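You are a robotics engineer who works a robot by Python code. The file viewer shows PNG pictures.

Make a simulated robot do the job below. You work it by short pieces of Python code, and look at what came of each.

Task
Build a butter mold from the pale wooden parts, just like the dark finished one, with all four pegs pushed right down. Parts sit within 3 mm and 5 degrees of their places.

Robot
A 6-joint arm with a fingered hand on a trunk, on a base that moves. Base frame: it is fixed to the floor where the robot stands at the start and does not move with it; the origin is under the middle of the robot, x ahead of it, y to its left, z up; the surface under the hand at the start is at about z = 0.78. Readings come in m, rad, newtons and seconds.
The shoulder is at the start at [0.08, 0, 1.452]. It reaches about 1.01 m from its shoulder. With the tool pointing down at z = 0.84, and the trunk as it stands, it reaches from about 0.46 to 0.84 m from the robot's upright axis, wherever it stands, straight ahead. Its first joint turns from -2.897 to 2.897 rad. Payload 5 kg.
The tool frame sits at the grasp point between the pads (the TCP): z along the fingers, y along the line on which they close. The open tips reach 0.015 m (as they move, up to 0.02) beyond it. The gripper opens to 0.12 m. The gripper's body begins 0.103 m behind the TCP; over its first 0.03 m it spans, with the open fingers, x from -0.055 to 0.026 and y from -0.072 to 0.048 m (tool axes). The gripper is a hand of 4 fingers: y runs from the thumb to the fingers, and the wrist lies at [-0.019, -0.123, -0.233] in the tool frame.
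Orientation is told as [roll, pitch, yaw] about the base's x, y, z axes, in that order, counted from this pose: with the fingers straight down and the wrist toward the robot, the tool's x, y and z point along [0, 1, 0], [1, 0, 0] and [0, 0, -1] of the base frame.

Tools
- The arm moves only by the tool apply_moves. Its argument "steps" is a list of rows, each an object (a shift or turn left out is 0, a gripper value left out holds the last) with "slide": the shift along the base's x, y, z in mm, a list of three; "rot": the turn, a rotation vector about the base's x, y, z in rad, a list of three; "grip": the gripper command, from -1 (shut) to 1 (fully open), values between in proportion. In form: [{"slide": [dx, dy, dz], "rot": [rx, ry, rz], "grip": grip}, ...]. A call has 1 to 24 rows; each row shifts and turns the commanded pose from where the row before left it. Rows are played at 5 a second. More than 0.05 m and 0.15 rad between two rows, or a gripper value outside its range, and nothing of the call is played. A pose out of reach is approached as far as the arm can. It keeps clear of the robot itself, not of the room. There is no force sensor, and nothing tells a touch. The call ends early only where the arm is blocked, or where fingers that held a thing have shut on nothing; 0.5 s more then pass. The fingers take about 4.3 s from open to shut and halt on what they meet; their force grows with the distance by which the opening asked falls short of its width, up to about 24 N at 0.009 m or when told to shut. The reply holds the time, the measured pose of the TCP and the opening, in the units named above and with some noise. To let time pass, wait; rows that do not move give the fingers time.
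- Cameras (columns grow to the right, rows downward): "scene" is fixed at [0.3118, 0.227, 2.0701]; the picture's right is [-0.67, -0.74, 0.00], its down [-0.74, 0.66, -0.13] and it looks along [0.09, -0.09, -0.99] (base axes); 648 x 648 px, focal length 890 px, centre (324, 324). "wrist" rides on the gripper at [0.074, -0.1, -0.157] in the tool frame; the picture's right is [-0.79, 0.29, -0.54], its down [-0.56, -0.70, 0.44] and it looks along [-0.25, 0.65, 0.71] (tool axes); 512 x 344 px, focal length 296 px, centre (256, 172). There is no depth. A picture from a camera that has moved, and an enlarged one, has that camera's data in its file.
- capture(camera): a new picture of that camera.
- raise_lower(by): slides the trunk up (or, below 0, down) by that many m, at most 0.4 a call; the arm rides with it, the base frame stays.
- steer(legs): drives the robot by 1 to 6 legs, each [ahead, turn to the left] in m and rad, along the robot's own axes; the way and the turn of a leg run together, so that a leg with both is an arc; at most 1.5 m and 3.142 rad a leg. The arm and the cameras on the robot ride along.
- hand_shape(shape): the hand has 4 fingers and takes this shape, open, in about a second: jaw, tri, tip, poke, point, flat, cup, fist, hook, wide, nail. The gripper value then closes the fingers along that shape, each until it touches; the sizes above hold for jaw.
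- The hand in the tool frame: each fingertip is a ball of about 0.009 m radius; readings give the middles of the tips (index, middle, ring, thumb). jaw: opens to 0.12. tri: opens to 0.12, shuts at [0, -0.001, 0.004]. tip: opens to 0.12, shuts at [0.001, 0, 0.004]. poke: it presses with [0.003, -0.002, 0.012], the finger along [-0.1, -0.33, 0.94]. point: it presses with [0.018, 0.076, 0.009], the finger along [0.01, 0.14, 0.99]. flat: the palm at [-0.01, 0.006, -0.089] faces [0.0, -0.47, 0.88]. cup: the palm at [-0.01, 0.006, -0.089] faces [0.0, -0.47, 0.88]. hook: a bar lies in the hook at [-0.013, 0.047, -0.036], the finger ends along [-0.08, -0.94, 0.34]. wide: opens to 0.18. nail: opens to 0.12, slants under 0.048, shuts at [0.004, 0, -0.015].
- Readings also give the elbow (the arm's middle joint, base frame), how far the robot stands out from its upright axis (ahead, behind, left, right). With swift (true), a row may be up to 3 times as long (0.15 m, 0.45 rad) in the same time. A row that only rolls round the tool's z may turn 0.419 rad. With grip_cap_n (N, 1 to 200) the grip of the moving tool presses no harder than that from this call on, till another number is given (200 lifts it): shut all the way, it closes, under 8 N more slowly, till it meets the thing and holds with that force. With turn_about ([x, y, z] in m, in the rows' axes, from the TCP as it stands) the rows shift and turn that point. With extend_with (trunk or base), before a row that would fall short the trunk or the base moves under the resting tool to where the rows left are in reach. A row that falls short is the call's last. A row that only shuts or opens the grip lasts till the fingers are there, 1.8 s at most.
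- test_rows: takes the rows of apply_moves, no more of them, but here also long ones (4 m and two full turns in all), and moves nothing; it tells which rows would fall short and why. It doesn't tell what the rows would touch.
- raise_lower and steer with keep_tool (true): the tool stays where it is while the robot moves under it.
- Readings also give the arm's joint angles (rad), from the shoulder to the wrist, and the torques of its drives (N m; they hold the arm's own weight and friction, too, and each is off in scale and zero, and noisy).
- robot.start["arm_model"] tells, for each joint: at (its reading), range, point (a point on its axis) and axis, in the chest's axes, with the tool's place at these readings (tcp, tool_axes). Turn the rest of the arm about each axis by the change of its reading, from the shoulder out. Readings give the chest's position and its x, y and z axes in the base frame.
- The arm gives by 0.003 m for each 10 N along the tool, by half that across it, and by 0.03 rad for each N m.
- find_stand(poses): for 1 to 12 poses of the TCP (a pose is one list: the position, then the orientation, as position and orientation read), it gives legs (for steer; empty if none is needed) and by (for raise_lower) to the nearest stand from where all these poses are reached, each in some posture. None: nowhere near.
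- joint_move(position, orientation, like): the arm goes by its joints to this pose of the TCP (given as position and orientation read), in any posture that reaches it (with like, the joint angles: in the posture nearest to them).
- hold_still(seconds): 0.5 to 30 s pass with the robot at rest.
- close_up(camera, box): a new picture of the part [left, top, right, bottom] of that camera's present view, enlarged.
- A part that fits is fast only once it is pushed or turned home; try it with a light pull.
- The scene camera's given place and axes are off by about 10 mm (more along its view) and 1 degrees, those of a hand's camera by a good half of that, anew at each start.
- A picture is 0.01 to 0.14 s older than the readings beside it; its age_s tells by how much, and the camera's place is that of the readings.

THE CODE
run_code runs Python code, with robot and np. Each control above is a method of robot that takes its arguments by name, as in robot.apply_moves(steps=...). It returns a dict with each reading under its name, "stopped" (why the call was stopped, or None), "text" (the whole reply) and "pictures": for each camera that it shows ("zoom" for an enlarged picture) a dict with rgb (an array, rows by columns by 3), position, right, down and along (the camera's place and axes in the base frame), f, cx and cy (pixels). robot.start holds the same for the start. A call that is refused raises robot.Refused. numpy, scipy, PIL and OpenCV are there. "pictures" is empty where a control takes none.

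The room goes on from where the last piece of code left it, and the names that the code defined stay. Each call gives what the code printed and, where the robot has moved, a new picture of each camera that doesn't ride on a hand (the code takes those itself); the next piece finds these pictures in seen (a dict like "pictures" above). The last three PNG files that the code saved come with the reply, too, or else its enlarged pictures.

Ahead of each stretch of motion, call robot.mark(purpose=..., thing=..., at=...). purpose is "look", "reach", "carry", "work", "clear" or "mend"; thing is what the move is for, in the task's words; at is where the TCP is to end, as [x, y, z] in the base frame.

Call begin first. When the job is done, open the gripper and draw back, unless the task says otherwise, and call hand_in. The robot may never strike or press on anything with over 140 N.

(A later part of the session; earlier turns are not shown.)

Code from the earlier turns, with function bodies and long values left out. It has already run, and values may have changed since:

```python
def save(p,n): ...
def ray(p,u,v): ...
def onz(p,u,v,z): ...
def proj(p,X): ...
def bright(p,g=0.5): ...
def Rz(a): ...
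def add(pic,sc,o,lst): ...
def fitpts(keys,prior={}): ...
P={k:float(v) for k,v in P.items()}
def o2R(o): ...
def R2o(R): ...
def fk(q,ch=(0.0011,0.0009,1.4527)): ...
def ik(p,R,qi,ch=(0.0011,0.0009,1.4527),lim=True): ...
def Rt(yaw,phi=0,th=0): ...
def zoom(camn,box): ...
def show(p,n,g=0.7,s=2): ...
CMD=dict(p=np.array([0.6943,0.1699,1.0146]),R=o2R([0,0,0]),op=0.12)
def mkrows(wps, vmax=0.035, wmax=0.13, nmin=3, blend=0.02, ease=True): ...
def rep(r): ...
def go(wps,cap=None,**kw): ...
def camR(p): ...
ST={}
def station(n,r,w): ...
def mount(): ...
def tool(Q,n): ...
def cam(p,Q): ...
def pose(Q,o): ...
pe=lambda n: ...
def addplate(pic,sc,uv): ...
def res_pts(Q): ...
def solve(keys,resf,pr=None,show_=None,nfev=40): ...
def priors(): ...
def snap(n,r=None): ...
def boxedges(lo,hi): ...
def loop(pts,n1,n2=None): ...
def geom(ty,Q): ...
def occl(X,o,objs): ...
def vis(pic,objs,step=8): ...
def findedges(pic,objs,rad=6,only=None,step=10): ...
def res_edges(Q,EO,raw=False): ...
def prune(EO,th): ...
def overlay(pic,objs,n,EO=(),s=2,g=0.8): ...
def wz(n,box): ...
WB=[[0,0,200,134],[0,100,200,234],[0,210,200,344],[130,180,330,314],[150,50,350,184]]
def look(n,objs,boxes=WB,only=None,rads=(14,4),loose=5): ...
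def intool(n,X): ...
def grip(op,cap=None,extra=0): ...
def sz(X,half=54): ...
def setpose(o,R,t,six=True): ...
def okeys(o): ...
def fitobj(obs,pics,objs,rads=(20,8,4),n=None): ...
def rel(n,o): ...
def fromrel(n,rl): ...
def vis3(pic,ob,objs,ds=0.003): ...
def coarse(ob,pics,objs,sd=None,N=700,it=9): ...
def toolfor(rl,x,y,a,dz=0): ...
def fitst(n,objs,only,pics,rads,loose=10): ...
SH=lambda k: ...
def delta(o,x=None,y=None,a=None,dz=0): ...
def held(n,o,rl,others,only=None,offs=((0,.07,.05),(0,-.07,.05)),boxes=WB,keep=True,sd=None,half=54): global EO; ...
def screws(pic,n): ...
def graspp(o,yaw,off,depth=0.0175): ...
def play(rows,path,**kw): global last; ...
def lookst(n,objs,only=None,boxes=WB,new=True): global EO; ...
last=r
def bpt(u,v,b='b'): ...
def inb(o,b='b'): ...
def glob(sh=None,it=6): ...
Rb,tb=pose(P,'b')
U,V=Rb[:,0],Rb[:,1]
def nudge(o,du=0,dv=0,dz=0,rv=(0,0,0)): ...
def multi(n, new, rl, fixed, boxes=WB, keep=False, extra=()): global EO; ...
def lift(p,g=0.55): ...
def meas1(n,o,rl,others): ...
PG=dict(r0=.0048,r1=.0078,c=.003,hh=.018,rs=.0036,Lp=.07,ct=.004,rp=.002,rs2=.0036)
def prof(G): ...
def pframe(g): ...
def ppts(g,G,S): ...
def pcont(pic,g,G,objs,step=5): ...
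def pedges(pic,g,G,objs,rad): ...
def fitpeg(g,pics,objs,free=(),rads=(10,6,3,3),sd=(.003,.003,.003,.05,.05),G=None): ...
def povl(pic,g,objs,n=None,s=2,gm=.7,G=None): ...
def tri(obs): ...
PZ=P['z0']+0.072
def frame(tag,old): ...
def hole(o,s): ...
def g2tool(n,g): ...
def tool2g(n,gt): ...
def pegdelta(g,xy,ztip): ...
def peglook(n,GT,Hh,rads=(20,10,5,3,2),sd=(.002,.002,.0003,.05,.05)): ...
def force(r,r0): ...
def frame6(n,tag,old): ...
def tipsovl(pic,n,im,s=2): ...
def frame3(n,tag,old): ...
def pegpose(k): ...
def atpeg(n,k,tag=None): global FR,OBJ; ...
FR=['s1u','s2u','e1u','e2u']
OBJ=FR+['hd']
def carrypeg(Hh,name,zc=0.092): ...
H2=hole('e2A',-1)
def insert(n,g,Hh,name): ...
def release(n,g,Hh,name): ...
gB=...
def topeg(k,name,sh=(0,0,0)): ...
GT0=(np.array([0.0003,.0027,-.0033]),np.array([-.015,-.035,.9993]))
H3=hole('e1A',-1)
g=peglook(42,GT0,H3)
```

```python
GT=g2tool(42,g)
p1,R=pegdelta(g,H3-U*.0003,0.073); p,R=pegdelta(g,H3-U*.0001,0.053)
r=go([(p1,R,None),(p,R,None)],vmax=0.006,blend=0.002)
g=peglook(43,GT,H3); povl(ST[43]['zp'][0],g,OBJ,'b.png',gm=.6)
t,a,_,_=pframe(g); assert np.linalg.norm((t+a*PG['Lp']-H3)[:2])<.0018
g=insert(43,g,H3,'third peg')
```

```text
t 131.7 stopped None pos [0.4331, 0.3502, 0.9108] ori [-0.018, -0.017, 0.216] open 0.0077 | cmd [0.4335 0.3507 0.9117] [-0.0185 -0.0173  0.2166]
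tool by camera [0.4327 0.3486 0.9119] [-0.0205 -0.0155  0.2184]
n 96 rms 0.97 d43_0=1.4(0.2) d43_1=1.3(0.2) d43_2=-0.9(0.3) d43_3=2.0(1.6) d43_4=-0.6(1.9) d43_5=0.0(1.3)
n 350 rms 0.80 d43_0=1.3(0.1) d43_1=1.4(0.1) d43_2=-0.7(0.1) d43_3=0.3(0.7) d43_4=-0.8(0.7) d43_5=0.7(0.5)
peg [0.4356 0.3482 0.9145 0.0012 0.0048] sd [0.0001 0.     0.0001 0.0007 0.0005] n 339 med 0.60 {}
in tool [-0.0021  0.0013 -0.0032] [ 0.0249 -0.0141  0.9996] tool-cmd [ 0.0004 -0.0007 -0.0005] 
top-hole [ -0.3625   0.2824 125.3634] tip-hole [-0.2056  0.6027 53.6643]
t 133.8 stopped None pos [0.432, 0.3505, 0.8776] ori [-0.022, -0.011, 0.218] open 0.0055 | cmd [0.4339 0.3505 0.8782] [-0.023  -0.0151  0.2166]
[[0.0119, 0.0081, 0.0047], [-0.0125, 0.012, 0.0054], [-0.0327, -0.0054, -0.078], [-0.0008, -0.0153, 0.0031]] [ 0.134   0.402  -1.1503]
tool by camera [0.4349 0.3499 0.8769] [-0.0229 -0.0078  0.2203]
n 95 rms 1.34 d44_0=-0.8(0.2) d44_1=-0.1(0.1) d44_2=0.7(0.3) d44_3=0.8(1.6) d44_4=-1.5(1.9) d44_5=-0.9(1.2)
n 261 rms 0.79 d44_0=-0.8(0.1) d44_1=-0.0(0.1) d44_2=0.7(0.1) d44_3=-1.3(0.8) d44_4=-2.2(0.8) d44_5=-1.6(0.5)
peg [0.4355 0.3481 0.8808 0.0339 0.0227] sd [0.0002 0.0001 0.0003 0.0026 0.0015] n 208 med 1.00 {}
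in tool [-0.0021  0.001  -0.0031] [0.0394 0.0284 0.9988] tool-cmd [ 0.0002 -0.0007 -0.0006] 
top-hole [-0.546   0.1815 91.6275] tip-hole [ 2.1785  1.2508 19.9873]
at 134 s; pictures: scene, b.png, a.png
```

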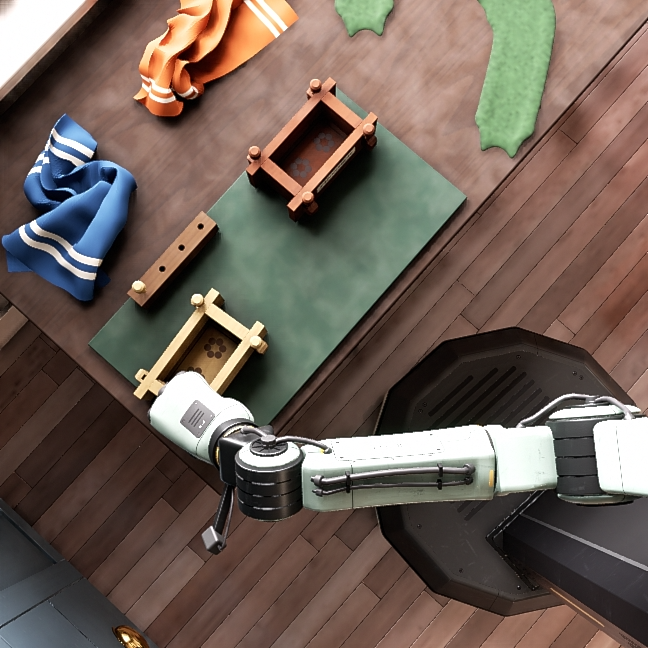

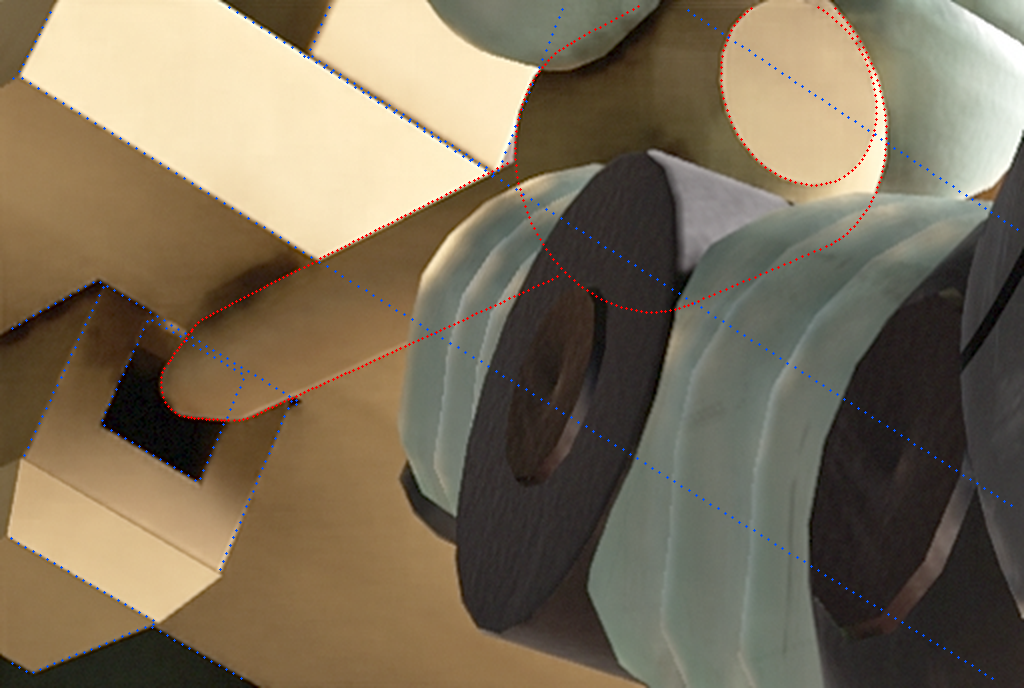

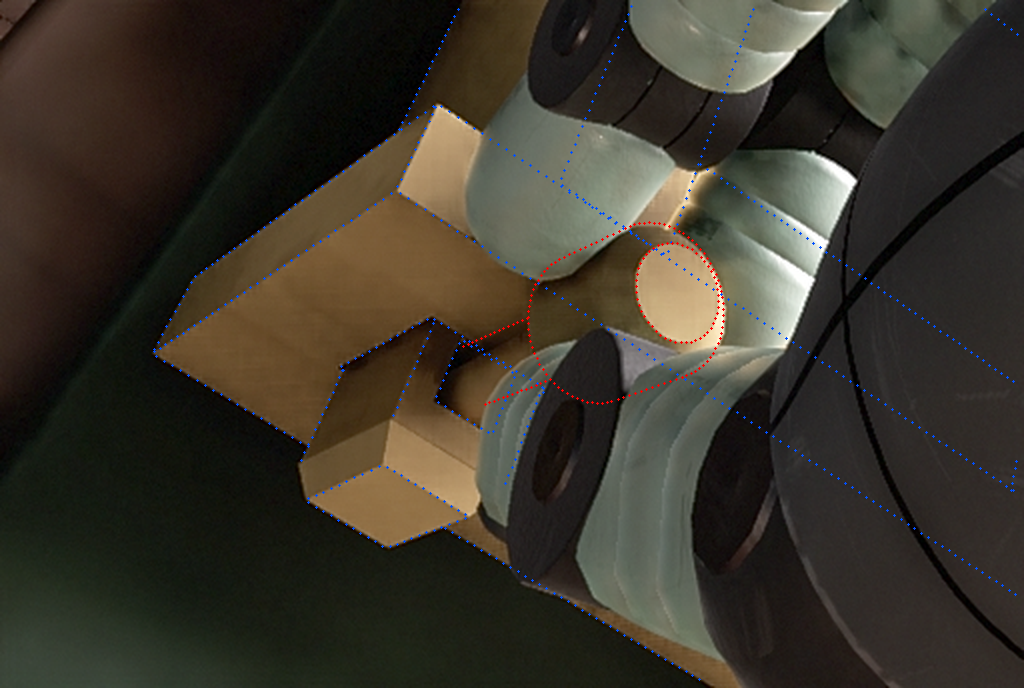

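```python
gA=fitpeg([P['pAx'],P['pAy'],PZ,0,0],[sz([P['pAx'],P['pAy'],PZ])],['hd'],sd=(.003,.003,.0001,.03,.03),rads=(10,6,4,3)); print('A lean',gA[:2]-[P['pAx'],P['pAy']])
g[3:]=0
g=release(45,g,H3,'third peg')
assert abs(g[2]-P['z0']-.086)<.0012
r=topeg('A','fourth peg',np.r_[(gA[:2]-[P['pAx'],P['pAy']])*.35,0])
g=atpeg(46,'A')
```

```text
peg [ 0.6273  0.2937  0.8611 -0.0092 -0.0069] sd [0.     0.     0.0001 0.0053 0.0046] n 72 med 0.38 {}
A lean [ 0.0001 -0.0001]
t 135.3 stopped None pos [0.432, 0.3504, 0.8776] ori [-0.022, -0.011, 0.218] open 0.0231 | cmd [0.4339 0.3505 0.8782] [-0.023  -0.0151  0.2166]
tool by camera [0.4348 0.3498 0.8769] [-0.0232 -0.0076  0.2202]
n 78 rms 1.42 d45_0=-0.9(0.2) d45_1=-0.4(0.1) d45_2=0.4(0.3) d45_3=1.5(1.7) d45_4=-2.0(1.8) d45_5=0.1(1.2)
n 241 rms 0.42 d45_0=-1.0(0.1) d45_1=-0.3(0.1) d45_2=0.7(0.1) d45_3=0.2(0.7) d45_4=-2.0(0.7) d45_5=-1.3(0.6)
peg [0.4347 0.3474 0.8747 0.0298 0.0118] sd [0.0001 0.     0.0001 0.0015 0.001 ] n 322 med 0.53 {}
in tool [-0.0022  0.0003  0.0029] [0.0285 0.0221 0.9993] tool-cmd [-0.0001 -0.001  -0.0006] 
top-hole [-1.4773 -0.2974 85.6144] tip-hole [ 0.791   0.0719 13.9512]
t 139.0 stopped None pos [0.6254, 0.2923, 0.8573] ori [-0.001, 0.002, 0.215] open 0.0249 | cmd [0.6252 0.2942 0.8586] [0.     0.     0.2164]
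tool by camera [0.6254 0.2923 0.8575] [-0.0033  0.0016  0.216 ]
n 61 rms 0.75 d46_0=0.3(0.1) d46_1=1.0(0.1) d46_2=1.3(0.3) d46_3=2.6(2.1) d46_4=0.3(2.2) d46_5=-0.2(1.0)
n 138 rms 0.61 d46_0=0.3(0.0) d46_1=0.9(0.1) d46_2=1.0(0.1) d46_3=3.8(1.8) d46_4=1.2(1.3) d46_5=-0.9(0.6)
peg [ 0.6273  0.2936  0.8613 -0.0035  0.0038] sd [0.0002 0.0001 0.0002 0.0033 0.0019] n 129 med 0.35 {}
peg top in tool [ 0.      0.0017 -0.0028] tool-cmd [ 0.0004 -0.001  -0.0001]
at 139 s; pictures: scene, c.png, a.png
```

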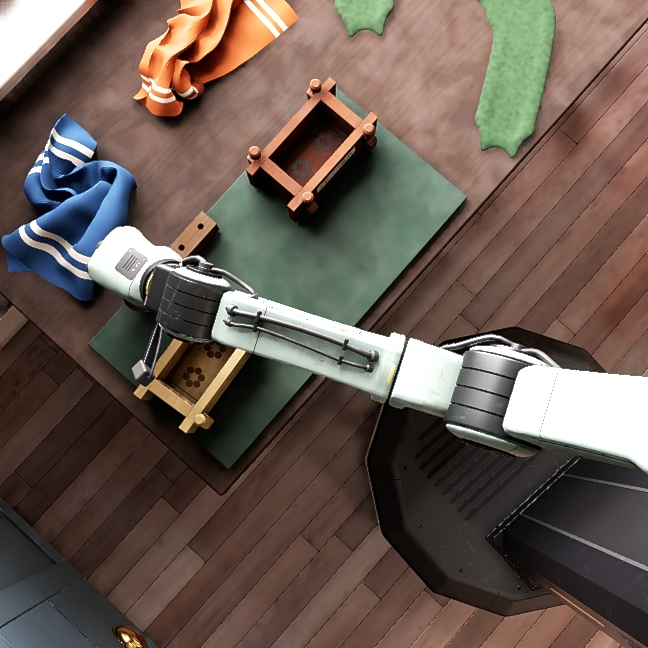

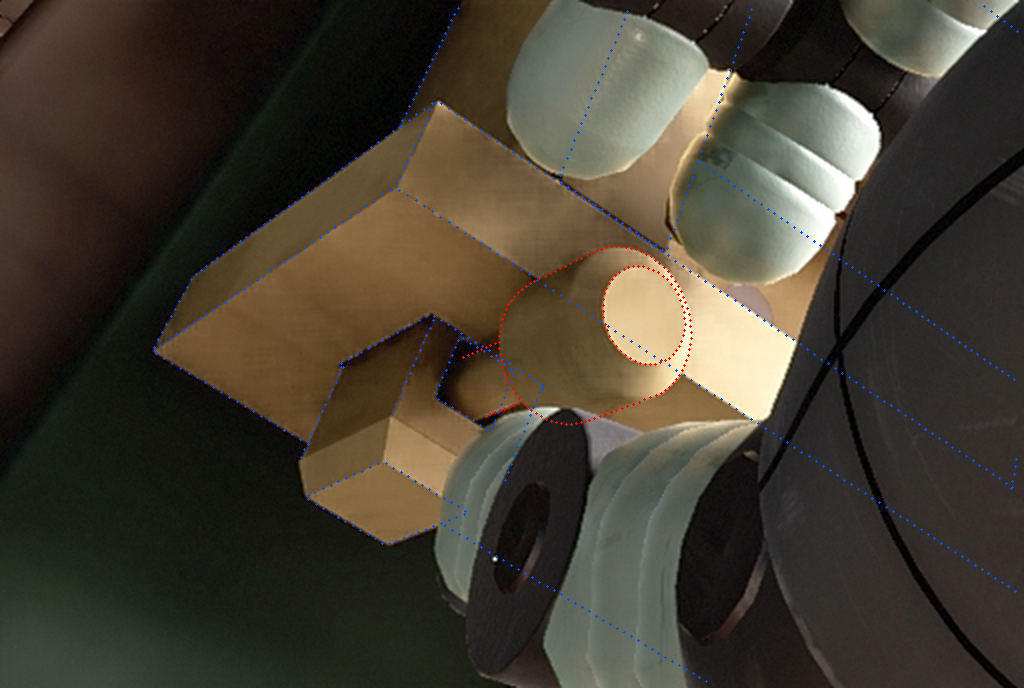

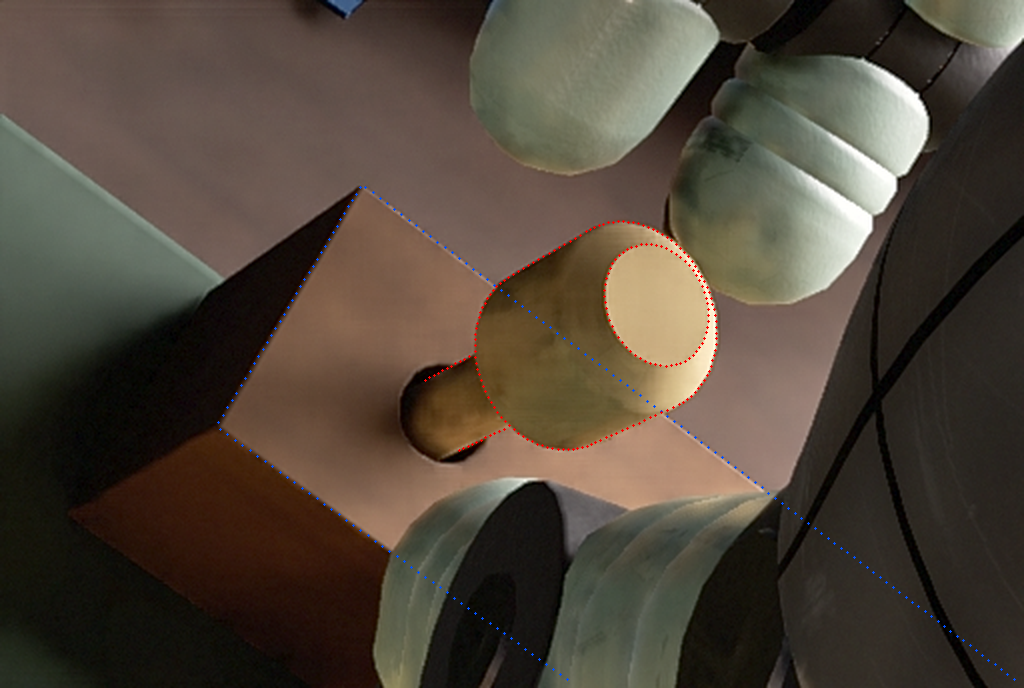

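```python
GT0=(np.array([0.0,.0024,-.003]),np.array([-.005,-.03,.9995]))
H4=hole('e1A',1); r=carrypeg(H4,'fourth peg',0.084)
g=peglook(47,GT0,H4)
```

```text
t 140.7 stopped None pos [0.6259, 0.2927, 0.8575] ori [-0.001, 0.0, 0.215] open 0.0068 | cmd [0.6252 0.2942 0.8586] [0.     0.     0.2164]
[[ 0.0118  0.0098  0.0043]
 [-0.0118  0.0106  0.0048]
 [-0.0328 -0.0079 -0.073 ]
 [-0.0004 -0.0134  0.0035]]
t 143.4 stopped None pos [0.5285, 0.3677, 0.9351] ori [-0.002, 0.0, 0.215] open 0.0057 | cmd [0.5292 0.3697 0.9356] [0.     0.     0.2164]
tool by camera [0.5282 0.3674 0.9341] [-0.0052 -0.0005  0.2147]
n 119 rms 1.12 d47_0=0.7(0.3) d47_1=0.5(0.2) d47_2=-0.3(0.6) d47_3=2.6(1.8) d47_4=-9.6(3.4) d47_5=1.2(1.4)
n 308 rms 0.56 d47_0=0.7(0.2) d47_1=0.8(0.1) d47_2=0.5(0.3) d47_3=-0.0(0.7) d47_4=-3.4(1.0) d47_5=0.1(0.7)
peg [0.5304 0.3681 0.9384 0.0015 0.002 ] sd [0.0001 0.     0.0001 0.0007 0.0004] n 381 med 0.37 {}
in tool [-0.0005  0.0014 -0.0038] [ 0.0075 -0.0019  1.    ] tool-cmd [-0.0003 -0.0015 -0.001 ] 
top-hole [ -0.036   -0.8398 149.2475] tip-hole [ 0.1026 -0.7264 77.5477]
at 143 s; pictures: scene, a.png
```

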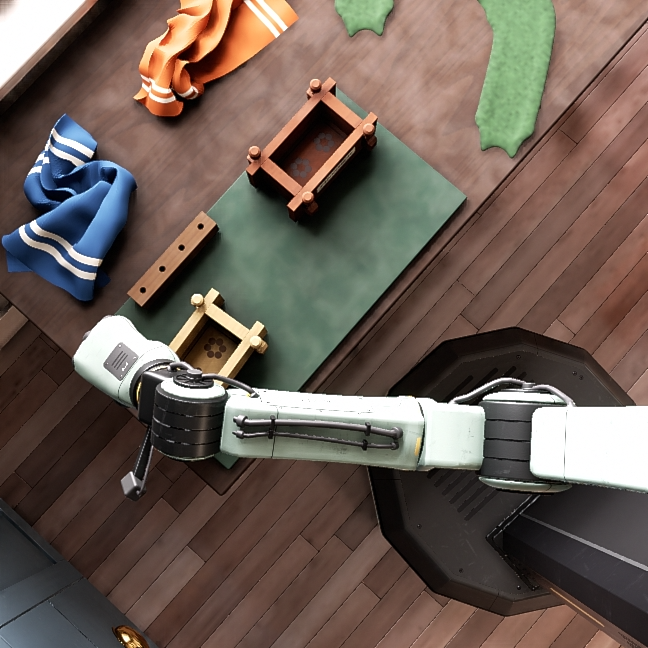

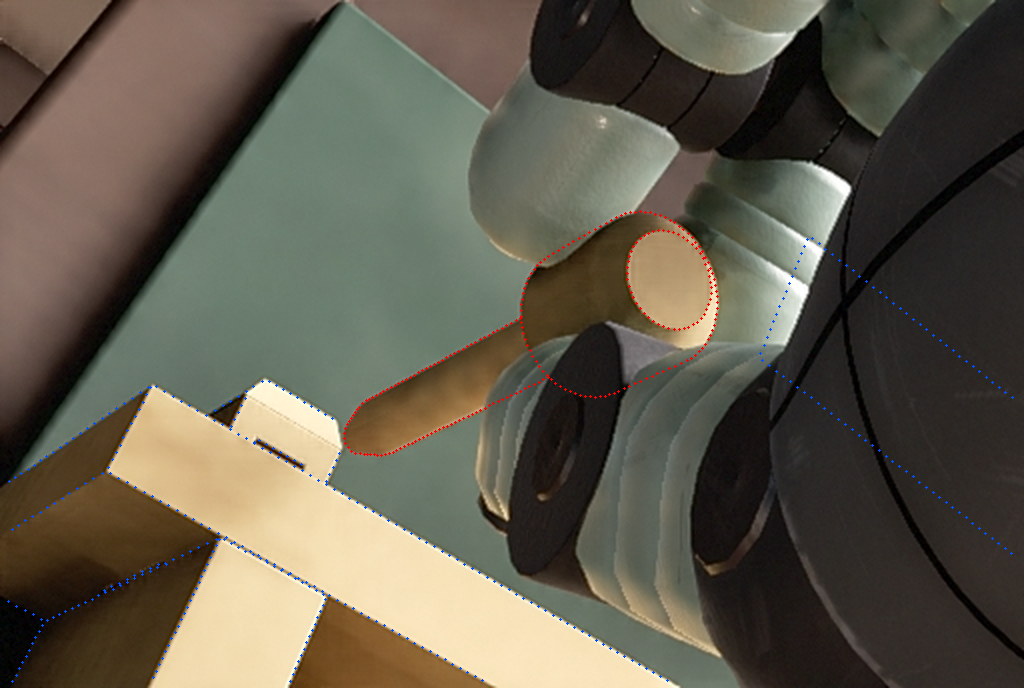

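```python
GT=g2tool(47,g)
robot.mark(purpose='work',thing='fourth peg into its hole',at=[float(v) for v in pegdelta(g,H4,0.0205)[0]])
p1,R=pegdelta(g,H4+U*.0002,0.073); p,R=pegdelta(g,H4+U*.0001,0.046); r0=last
r=go([(p1,R,None),(p,R,None)],vmax=0.006,blend=0.002); F=force(r,r0)[0]; print(F)
g=peglook(48,GT,H4,sd=(.002,.002,.0003,.003,.003))
assert np.linalg.norm((g[:3]-H4)[:2])<.0015 and F[2]<4 and g[2]-P['z0']-PG['Lp']<.0482
g[3:]=0; g=insert(48,g,H4,'fourth peg')
```

```text
t 145.6 stopped None pos [0.5287, 0.3697, 0.9031] ori [-0.001, 0.0, 0.215] open 0.0057 | cmd [0.5292 0.3706 0.9041] [-0.0016  0.0019  0.2164]
[-0.674  -0.2639  0.8749]
tool by camera [0.5268 0.3691 0.9029] [-0.003   0.0025  0.2158]
n 110 rms 0.88 d48_0=2.4(0.3) d48_1=0.5(0.2) d48_2=-0.8(0.5) d48_3=2.1(1.7) d48_4=-9.3(2.9) d48_5=0.2(1.3)
n 260 rms 0.55 d48_0=2.3(0.1) d48_1=0.7(0.1) d48_2=-0.1(0.2) d48_3=-0.6(0.7) d48_4=-1.9(0.9) d48_5=-2.1(0.5)
peg [ 0.5306  0.3696  0.9064 -0.0037  0.0016] sd [0.0001 0.0001 0.0002 0.0015 0.0007] n 317 med 0.45 {}
in tool [-0.0005  0.0015 -0.0037] [ 0.0063 -0.0025  1.    ] tool-cmd [-0.0001 -0.0008 -0.0013] 
top-hole [  0.5804   0.6001 117.2989] tip-hole [ 0.349   0.7669 45.5995]
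t 147.6 stopped None pos [0.529, 0.3692, 0.8779] ori [-0.001, 0.0, 0.215] open 0.0058 | cmd [0.5287 0.3699 0.8791] [-0.0016  0.0019  0.2164]
[[0.0118, 0.0098, 0.0043], [-0.011, 0.0107, 0.0048], [-0.0341, -0.0046, -0.0783], [0.0003, -0.0141, 0.0036]] [ 0.2708  0.0816 -0.7586]
tool by camera [0.5298 0.3681 0.8776] [-0.0042  0.0005  0.2143]
n 106 rms 1.00 d49_0=-0.2(0.3) d49_1=1.0(0.1) d49_2=-0.6(0.4) d49_3=1.6(1.6) d49_4=-3.9(2.3) d49_5=2.7(1.5)
n 212 rms 0.87 d49_0=-0.5(0.2) d49_1=1.2(0.1) d49_2=0.2(0.3) d49_3=-0.8(0.7) d49_4=-2.3(1.2) d49_5=2.0(0.9)
peg [ 0.5307  0.3695  0.8816 -0.0096 -0.0013] sd [0.0001 0.0001 0.0002 0.0017 0.001 ] n 226 med 0.48 {}
in tool [-0.0001  0.0014 -0.0039] [ 0.0062 -0.0112  0.9999] tool-cmd [ 0.0005 -0.0006 -0.0014] 
top-hole [ 0.5574  0.4695 92.4956] tip-hole [-0.1354  0.5285 20.799 ]
at 148 s; pictures: scene, a.png
```

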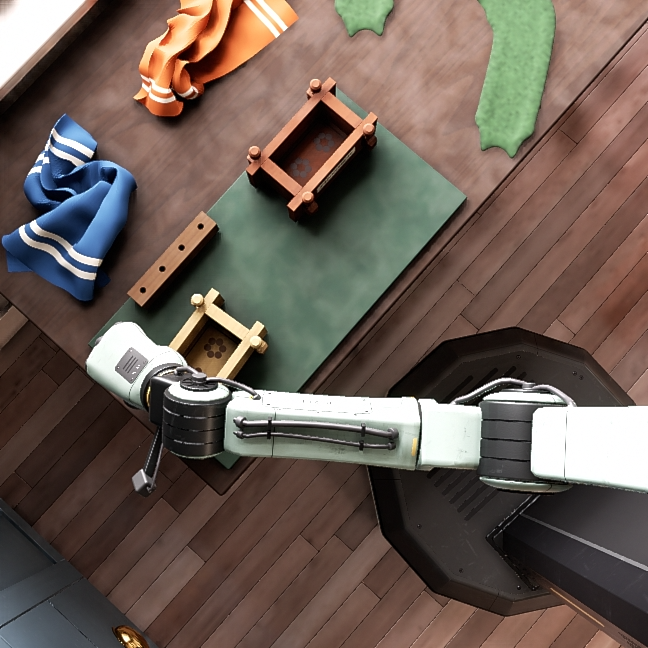

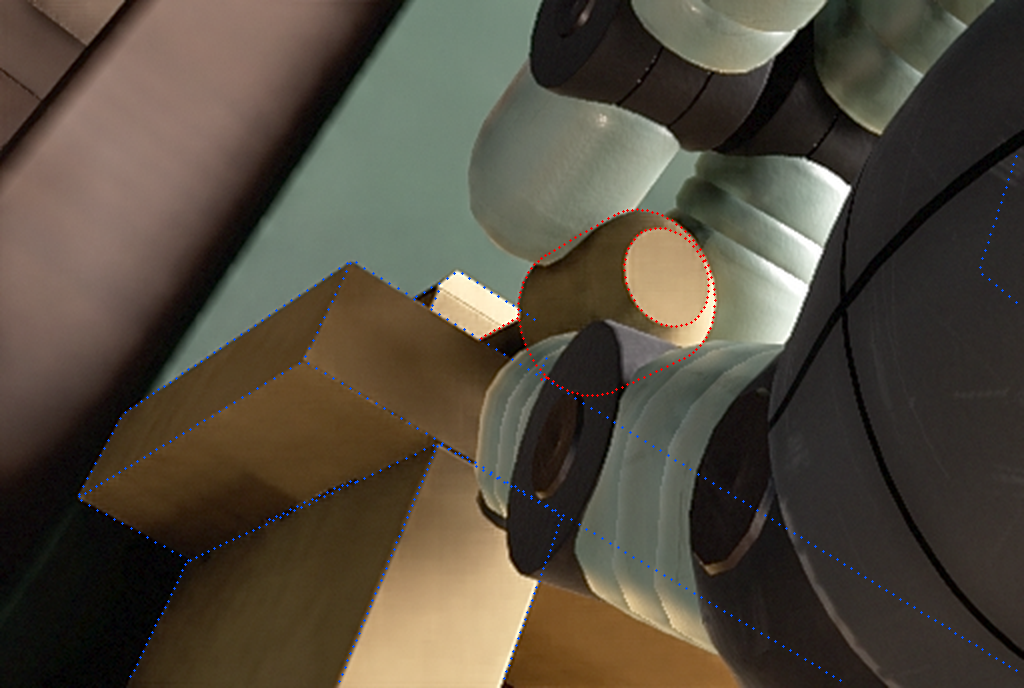

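```python
g=release(50,g,H4,'fourth peg')
assert abs(g[2]-P['z0']-.086)<.0012
p=np.array([0.47,0.09,0.97]); c=CMD['p']
robot.mark(purpose='clear',thing='finished butter mold',at=[float(v) for v in p])
r=go([(c+[0,0,.055],None,0.036),(p,0.7,0.12)],vmax=0.024,blend=0.02)
n=51; w=snap(n); ps=[lift(wz(n,b)) for b in WB]; ST[n]['pics']=ps
fitst(n,OBJ,None,[lift(w)],(5,3),1.5); FR=frame3(n,'Z',FR); OBJ=FR+['hd']
gs=[]
for e,s in (('e2Z',1),('e2Z',-1),('e1Z',-1),('e1Z',1)):
    Hh=hole(e,s); X=np.r_[Hh[:2],P['z0']+.086]; u=proj(cam(w,P),X); pics=[sz(X)]
    if 45<u[0]<467 and 30<u[1]<314: pics.append(wz(n,[u[0]-43,u[1]-29,u[0]+43,u[1]+29]))
    gg=fitpeg([*X,0,0],pics,OBJ,sd=(.002,.002,.003,.02,.02)); gs.append(gg); print(e,s,len(pics),(gg[:3]-np.r_[Hh[:2],P['z0']])@Rb*1000)
u=proj(cam(w,P),np.r_[bpt(0,0),.835]); print(u)
show(wz(n,[max(0,u[0]-120),max(0,u[1]-90),u[0]+120,u[1]+90]),'a.png',.8,2.4); show(sz(np.r_[bpt(0,0),0.84],85),'b.png',.7,1.6)
```

```text
t 149.2 stopped None pos [0.5289, 0.3692, 0.878] ori [-0.001, 0.0, 0.215] open 0.0247 | cmd [0.5287 0.3699 0.8791] [-0.0016  0.0019  0.2164]
tool by camera [0.5297 0.3681 0.8776] [-0.0037  0.0005  0.2142]
n 98 rms 1.04 d50_0=0.0(0.2) d50_1=1.0(0.1) d50_2=-0.4(0.4) d50_3=0.9(1.5) d50_4=-2.2(2.0) d50_5=0.8(1.3)
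n 197 rms 0.55 d50_0=-0.6(0.2) d50_1=1.1(0.1) d50_2=0.2(0.3) d50_3=-0.9(0.7) d50_4=0.4(1.0) d50_5=-2.4(1.1)
peg [ 0.5301  0.3694  0.8751 -0.0089  0.0003] sd [0.0001 0.     0.0001 0.0017 0.0013] n 303 med 0.51 {}
in tool [-0.      0.0011  0.0028] [ 0.0066 -0.0076  0.9999] tool-cmd [ 0.0003 -0.0006 -0.0012] 
top-hole [ 0.041   0.4953 85.9408] tip-hole [-0.5768  0.6512 14.2437]
t 153.1 stopped None pos [0.4702, 0.0886, 0.9688] ori [0.002, -0.002, 0.702] open 0.096 | cmd [0.47 0.09 0.97] [0.  0.  0.7]
tool by camera [0.4693 0.0884 0.969 ] [0.0014 0.0009 0.7019]
n 207 rms 1.04 d51_0=1.0(0.4) d51_1=1.5(0.3) d51_2=-0.5(0.5) d51_3=-2.1(1.9) d51_4=-0.3(1.5) d51_5=-0.0(1.2)
n 1544 rms 0.56 s1Zx=534.0(0.0) s1Zy=304.6(0.0) s1Za=-2923.3(0.3) s2Zx=459.7(0.0) s2Zy=288.6(0.0) s2Za=218.4(0.3) e1Zx=483.1(0.0) e1Zy=358.5(0.0) e1Za=221.1(0.6) e2Zx=510.5(0.0) e2Zy=234.8(0.0) e2Za=219.0(0.8) d51_0=0.7(0.1) d51_1=1.1(0.1) d51_2=-0.8(0.2) d51_3=0.1(0.7) d51_4=-1.6(0.6) d51_5=-0.8(0.5)
s1Z in b [38.0524 -0.1733  0.    ] da -3.1397 tilt 0 0
s2Z in b [-37.9173   0.1453   0.    ] da 0.002 tilt 0 0
e1Z in b [-0.0638 63.4001  0.    ] da 0.0047 tilt 0 0
e2Z in b [  0.1544 -63.3052   0.    ] da 0.0026 tilt 0 0
e1Z 1 hole centre from the outer face: 4.28
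e1Z -1 hole centre from the outer face: 4.30
e2Z 1 hole centre from the outer face: 4.27
e2Z -1 hole centre from the outer face: 4.34
peg [ 0.5572  0.2455  0.875  -0.0023 -0.0065] sd [0.     0.     0.0001 0.0041 0.0042] n 105 med 0.39 {}
e2Z 1 2 [-0.3331  0.3042 85.8344]
peg [ 0.463   0.2246  0.8747  0.0119 -0.0047] sd [0.     0.     0.0001 0.0021 0.0026] n 169 med 0.58 {}
e2Z -1 2 [-0.4211  0.2938 85.5789]
peg [ 0.4343  0.3474  0.8764  0.0401 -0.0015] sd [0.0003 0.0003 0.0027 0.0043 0.0043] n 85 med 0.37 {}
e1Z -1 1 [-1.8521 -0.1827 87.2471]
peg [ 0.53    0.3694  0.8752 -0.0059 -0.0101] sd [0.0004 0.0003 0.0024 0.0052 0.0044] n 76 med 0.32 {}
e1Z 1 1 [-0.0441  0.3197 86.0675]
[135.5383  96.2514]
at 153 s; pictures: scene, c.png, a.png, b.png
```

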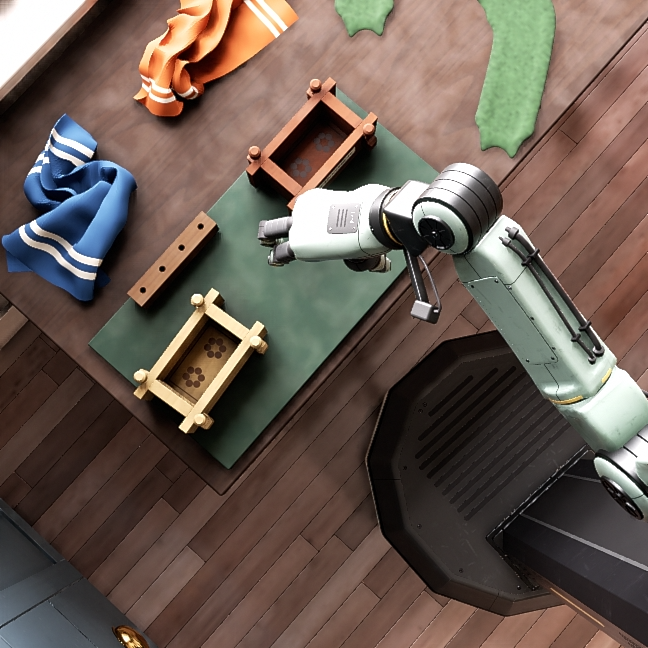

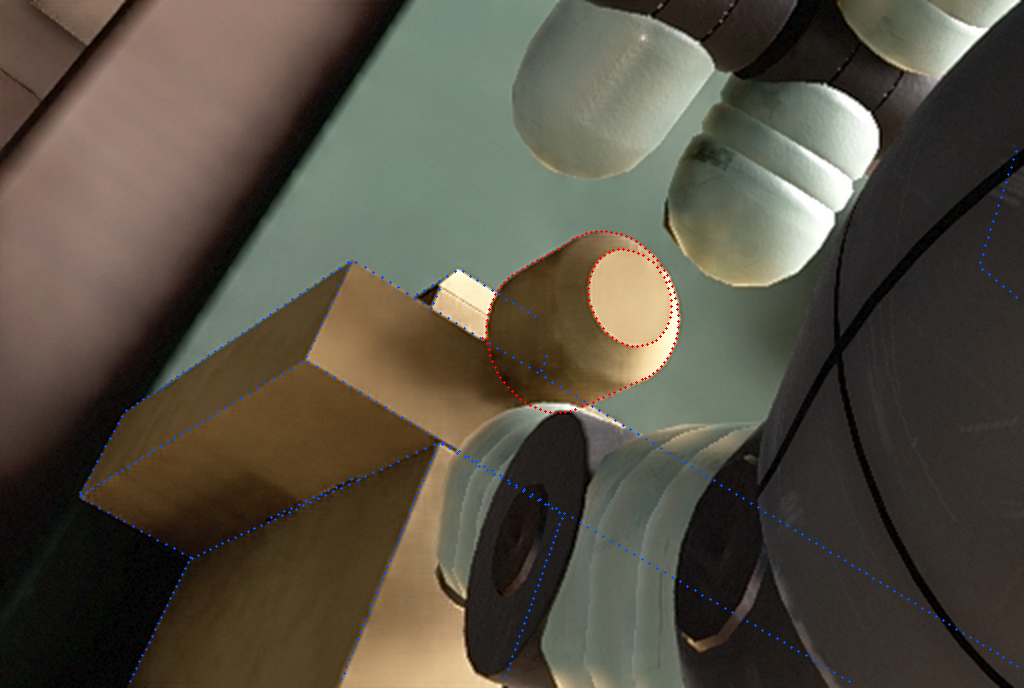

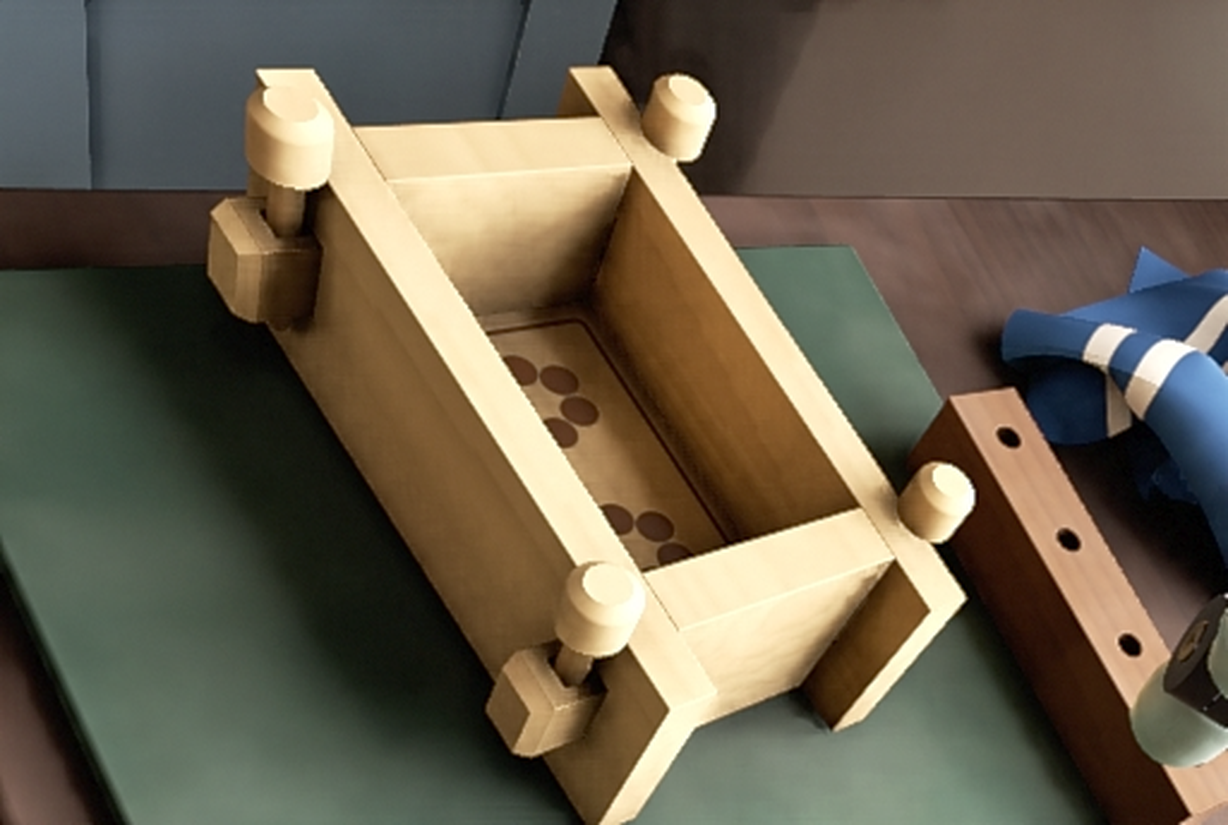

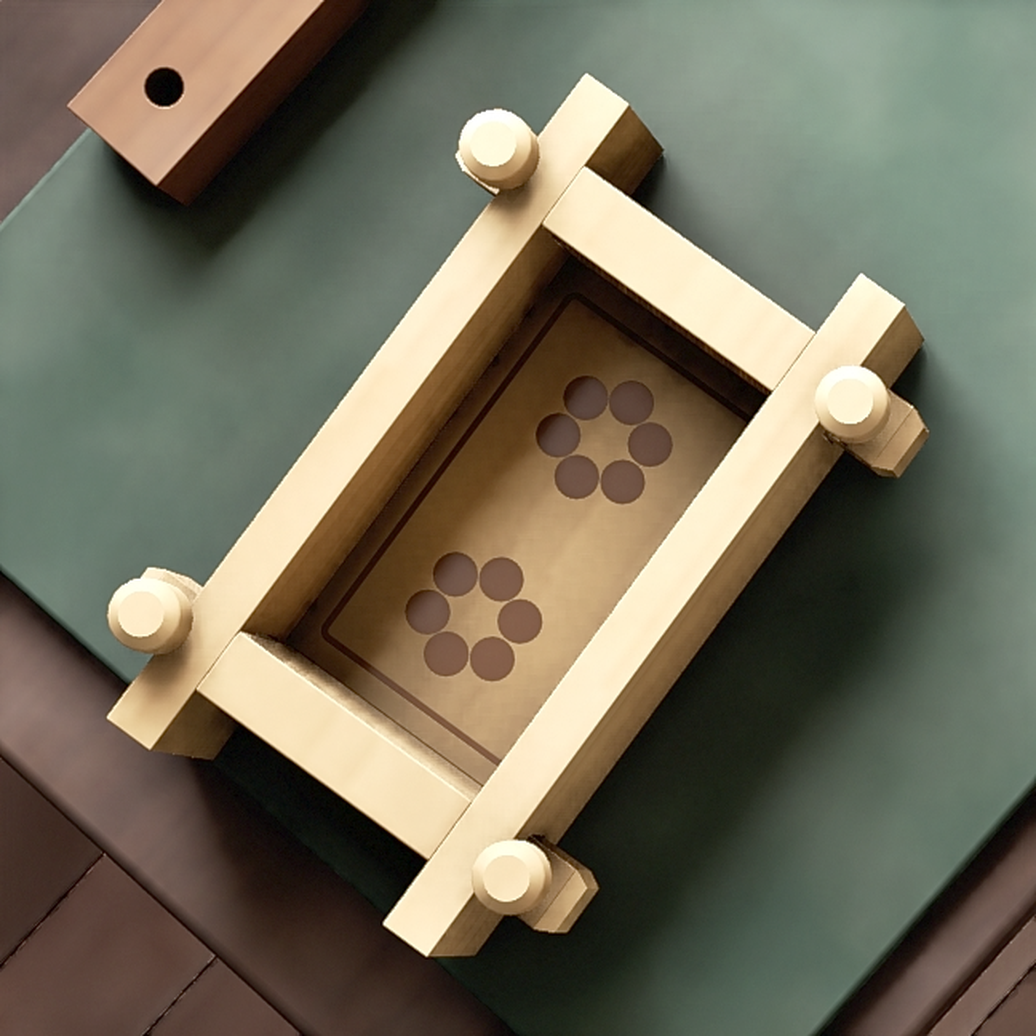

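```python
for e,s in (('e1Z',-1),('e1Z',1)):
    Hh=hole(e,s); X=np.r_[Hh[:2],P['z0']+.086]; u=proj(cam(w,P),X); v0=max(0,u[1]-29)
    gg=fitpeg([*X,0,0],[sz(X),wz(51,[u[0]-43,v0,u[0]+43,v0+58])],OBJ,sd=(.002,.002,.003,.02,.02),rads=(14,8,4,3))
    print(e,s,(gg[:3]-np.r_[Hh[:2],P['z0']])@Rb*1000,'lean deg',np.degrees(np.hypot(*gg[3:])))
show(robot.capture(camera='scene')['pictures']['scene'],'a.png',1,1)
```

```text
peg [ 0.4346  0.3476  0.8746  0.0354 -0.0032] sd [0.     0.     0.     0.0018 0.0032] n 178 med 0.52 {}
e1Z -1 [-1.5381 -0.085  85.4868] lean deg 2.037373239558762
peg [ 0.5302  0.3694  0.875  -0.0068 -0.0104] sd [0.     0.     0.0001 0.0037 0.004 ] n 140 med 0.53 {}
e1Z 1 [ 0.067   0.2824 85.8369] lean deg 0.7110832119290488
at 153 s; pictures: a.png
```

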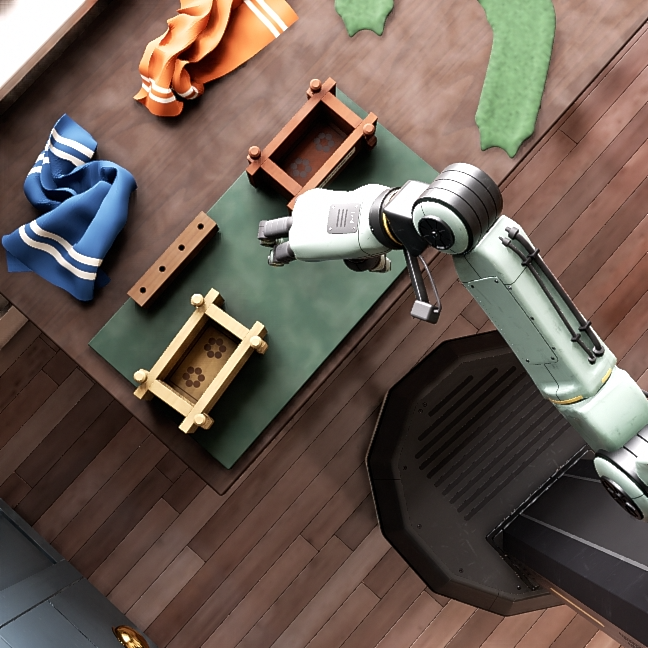

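Request:
hand_in()

```text
Handed in.
```

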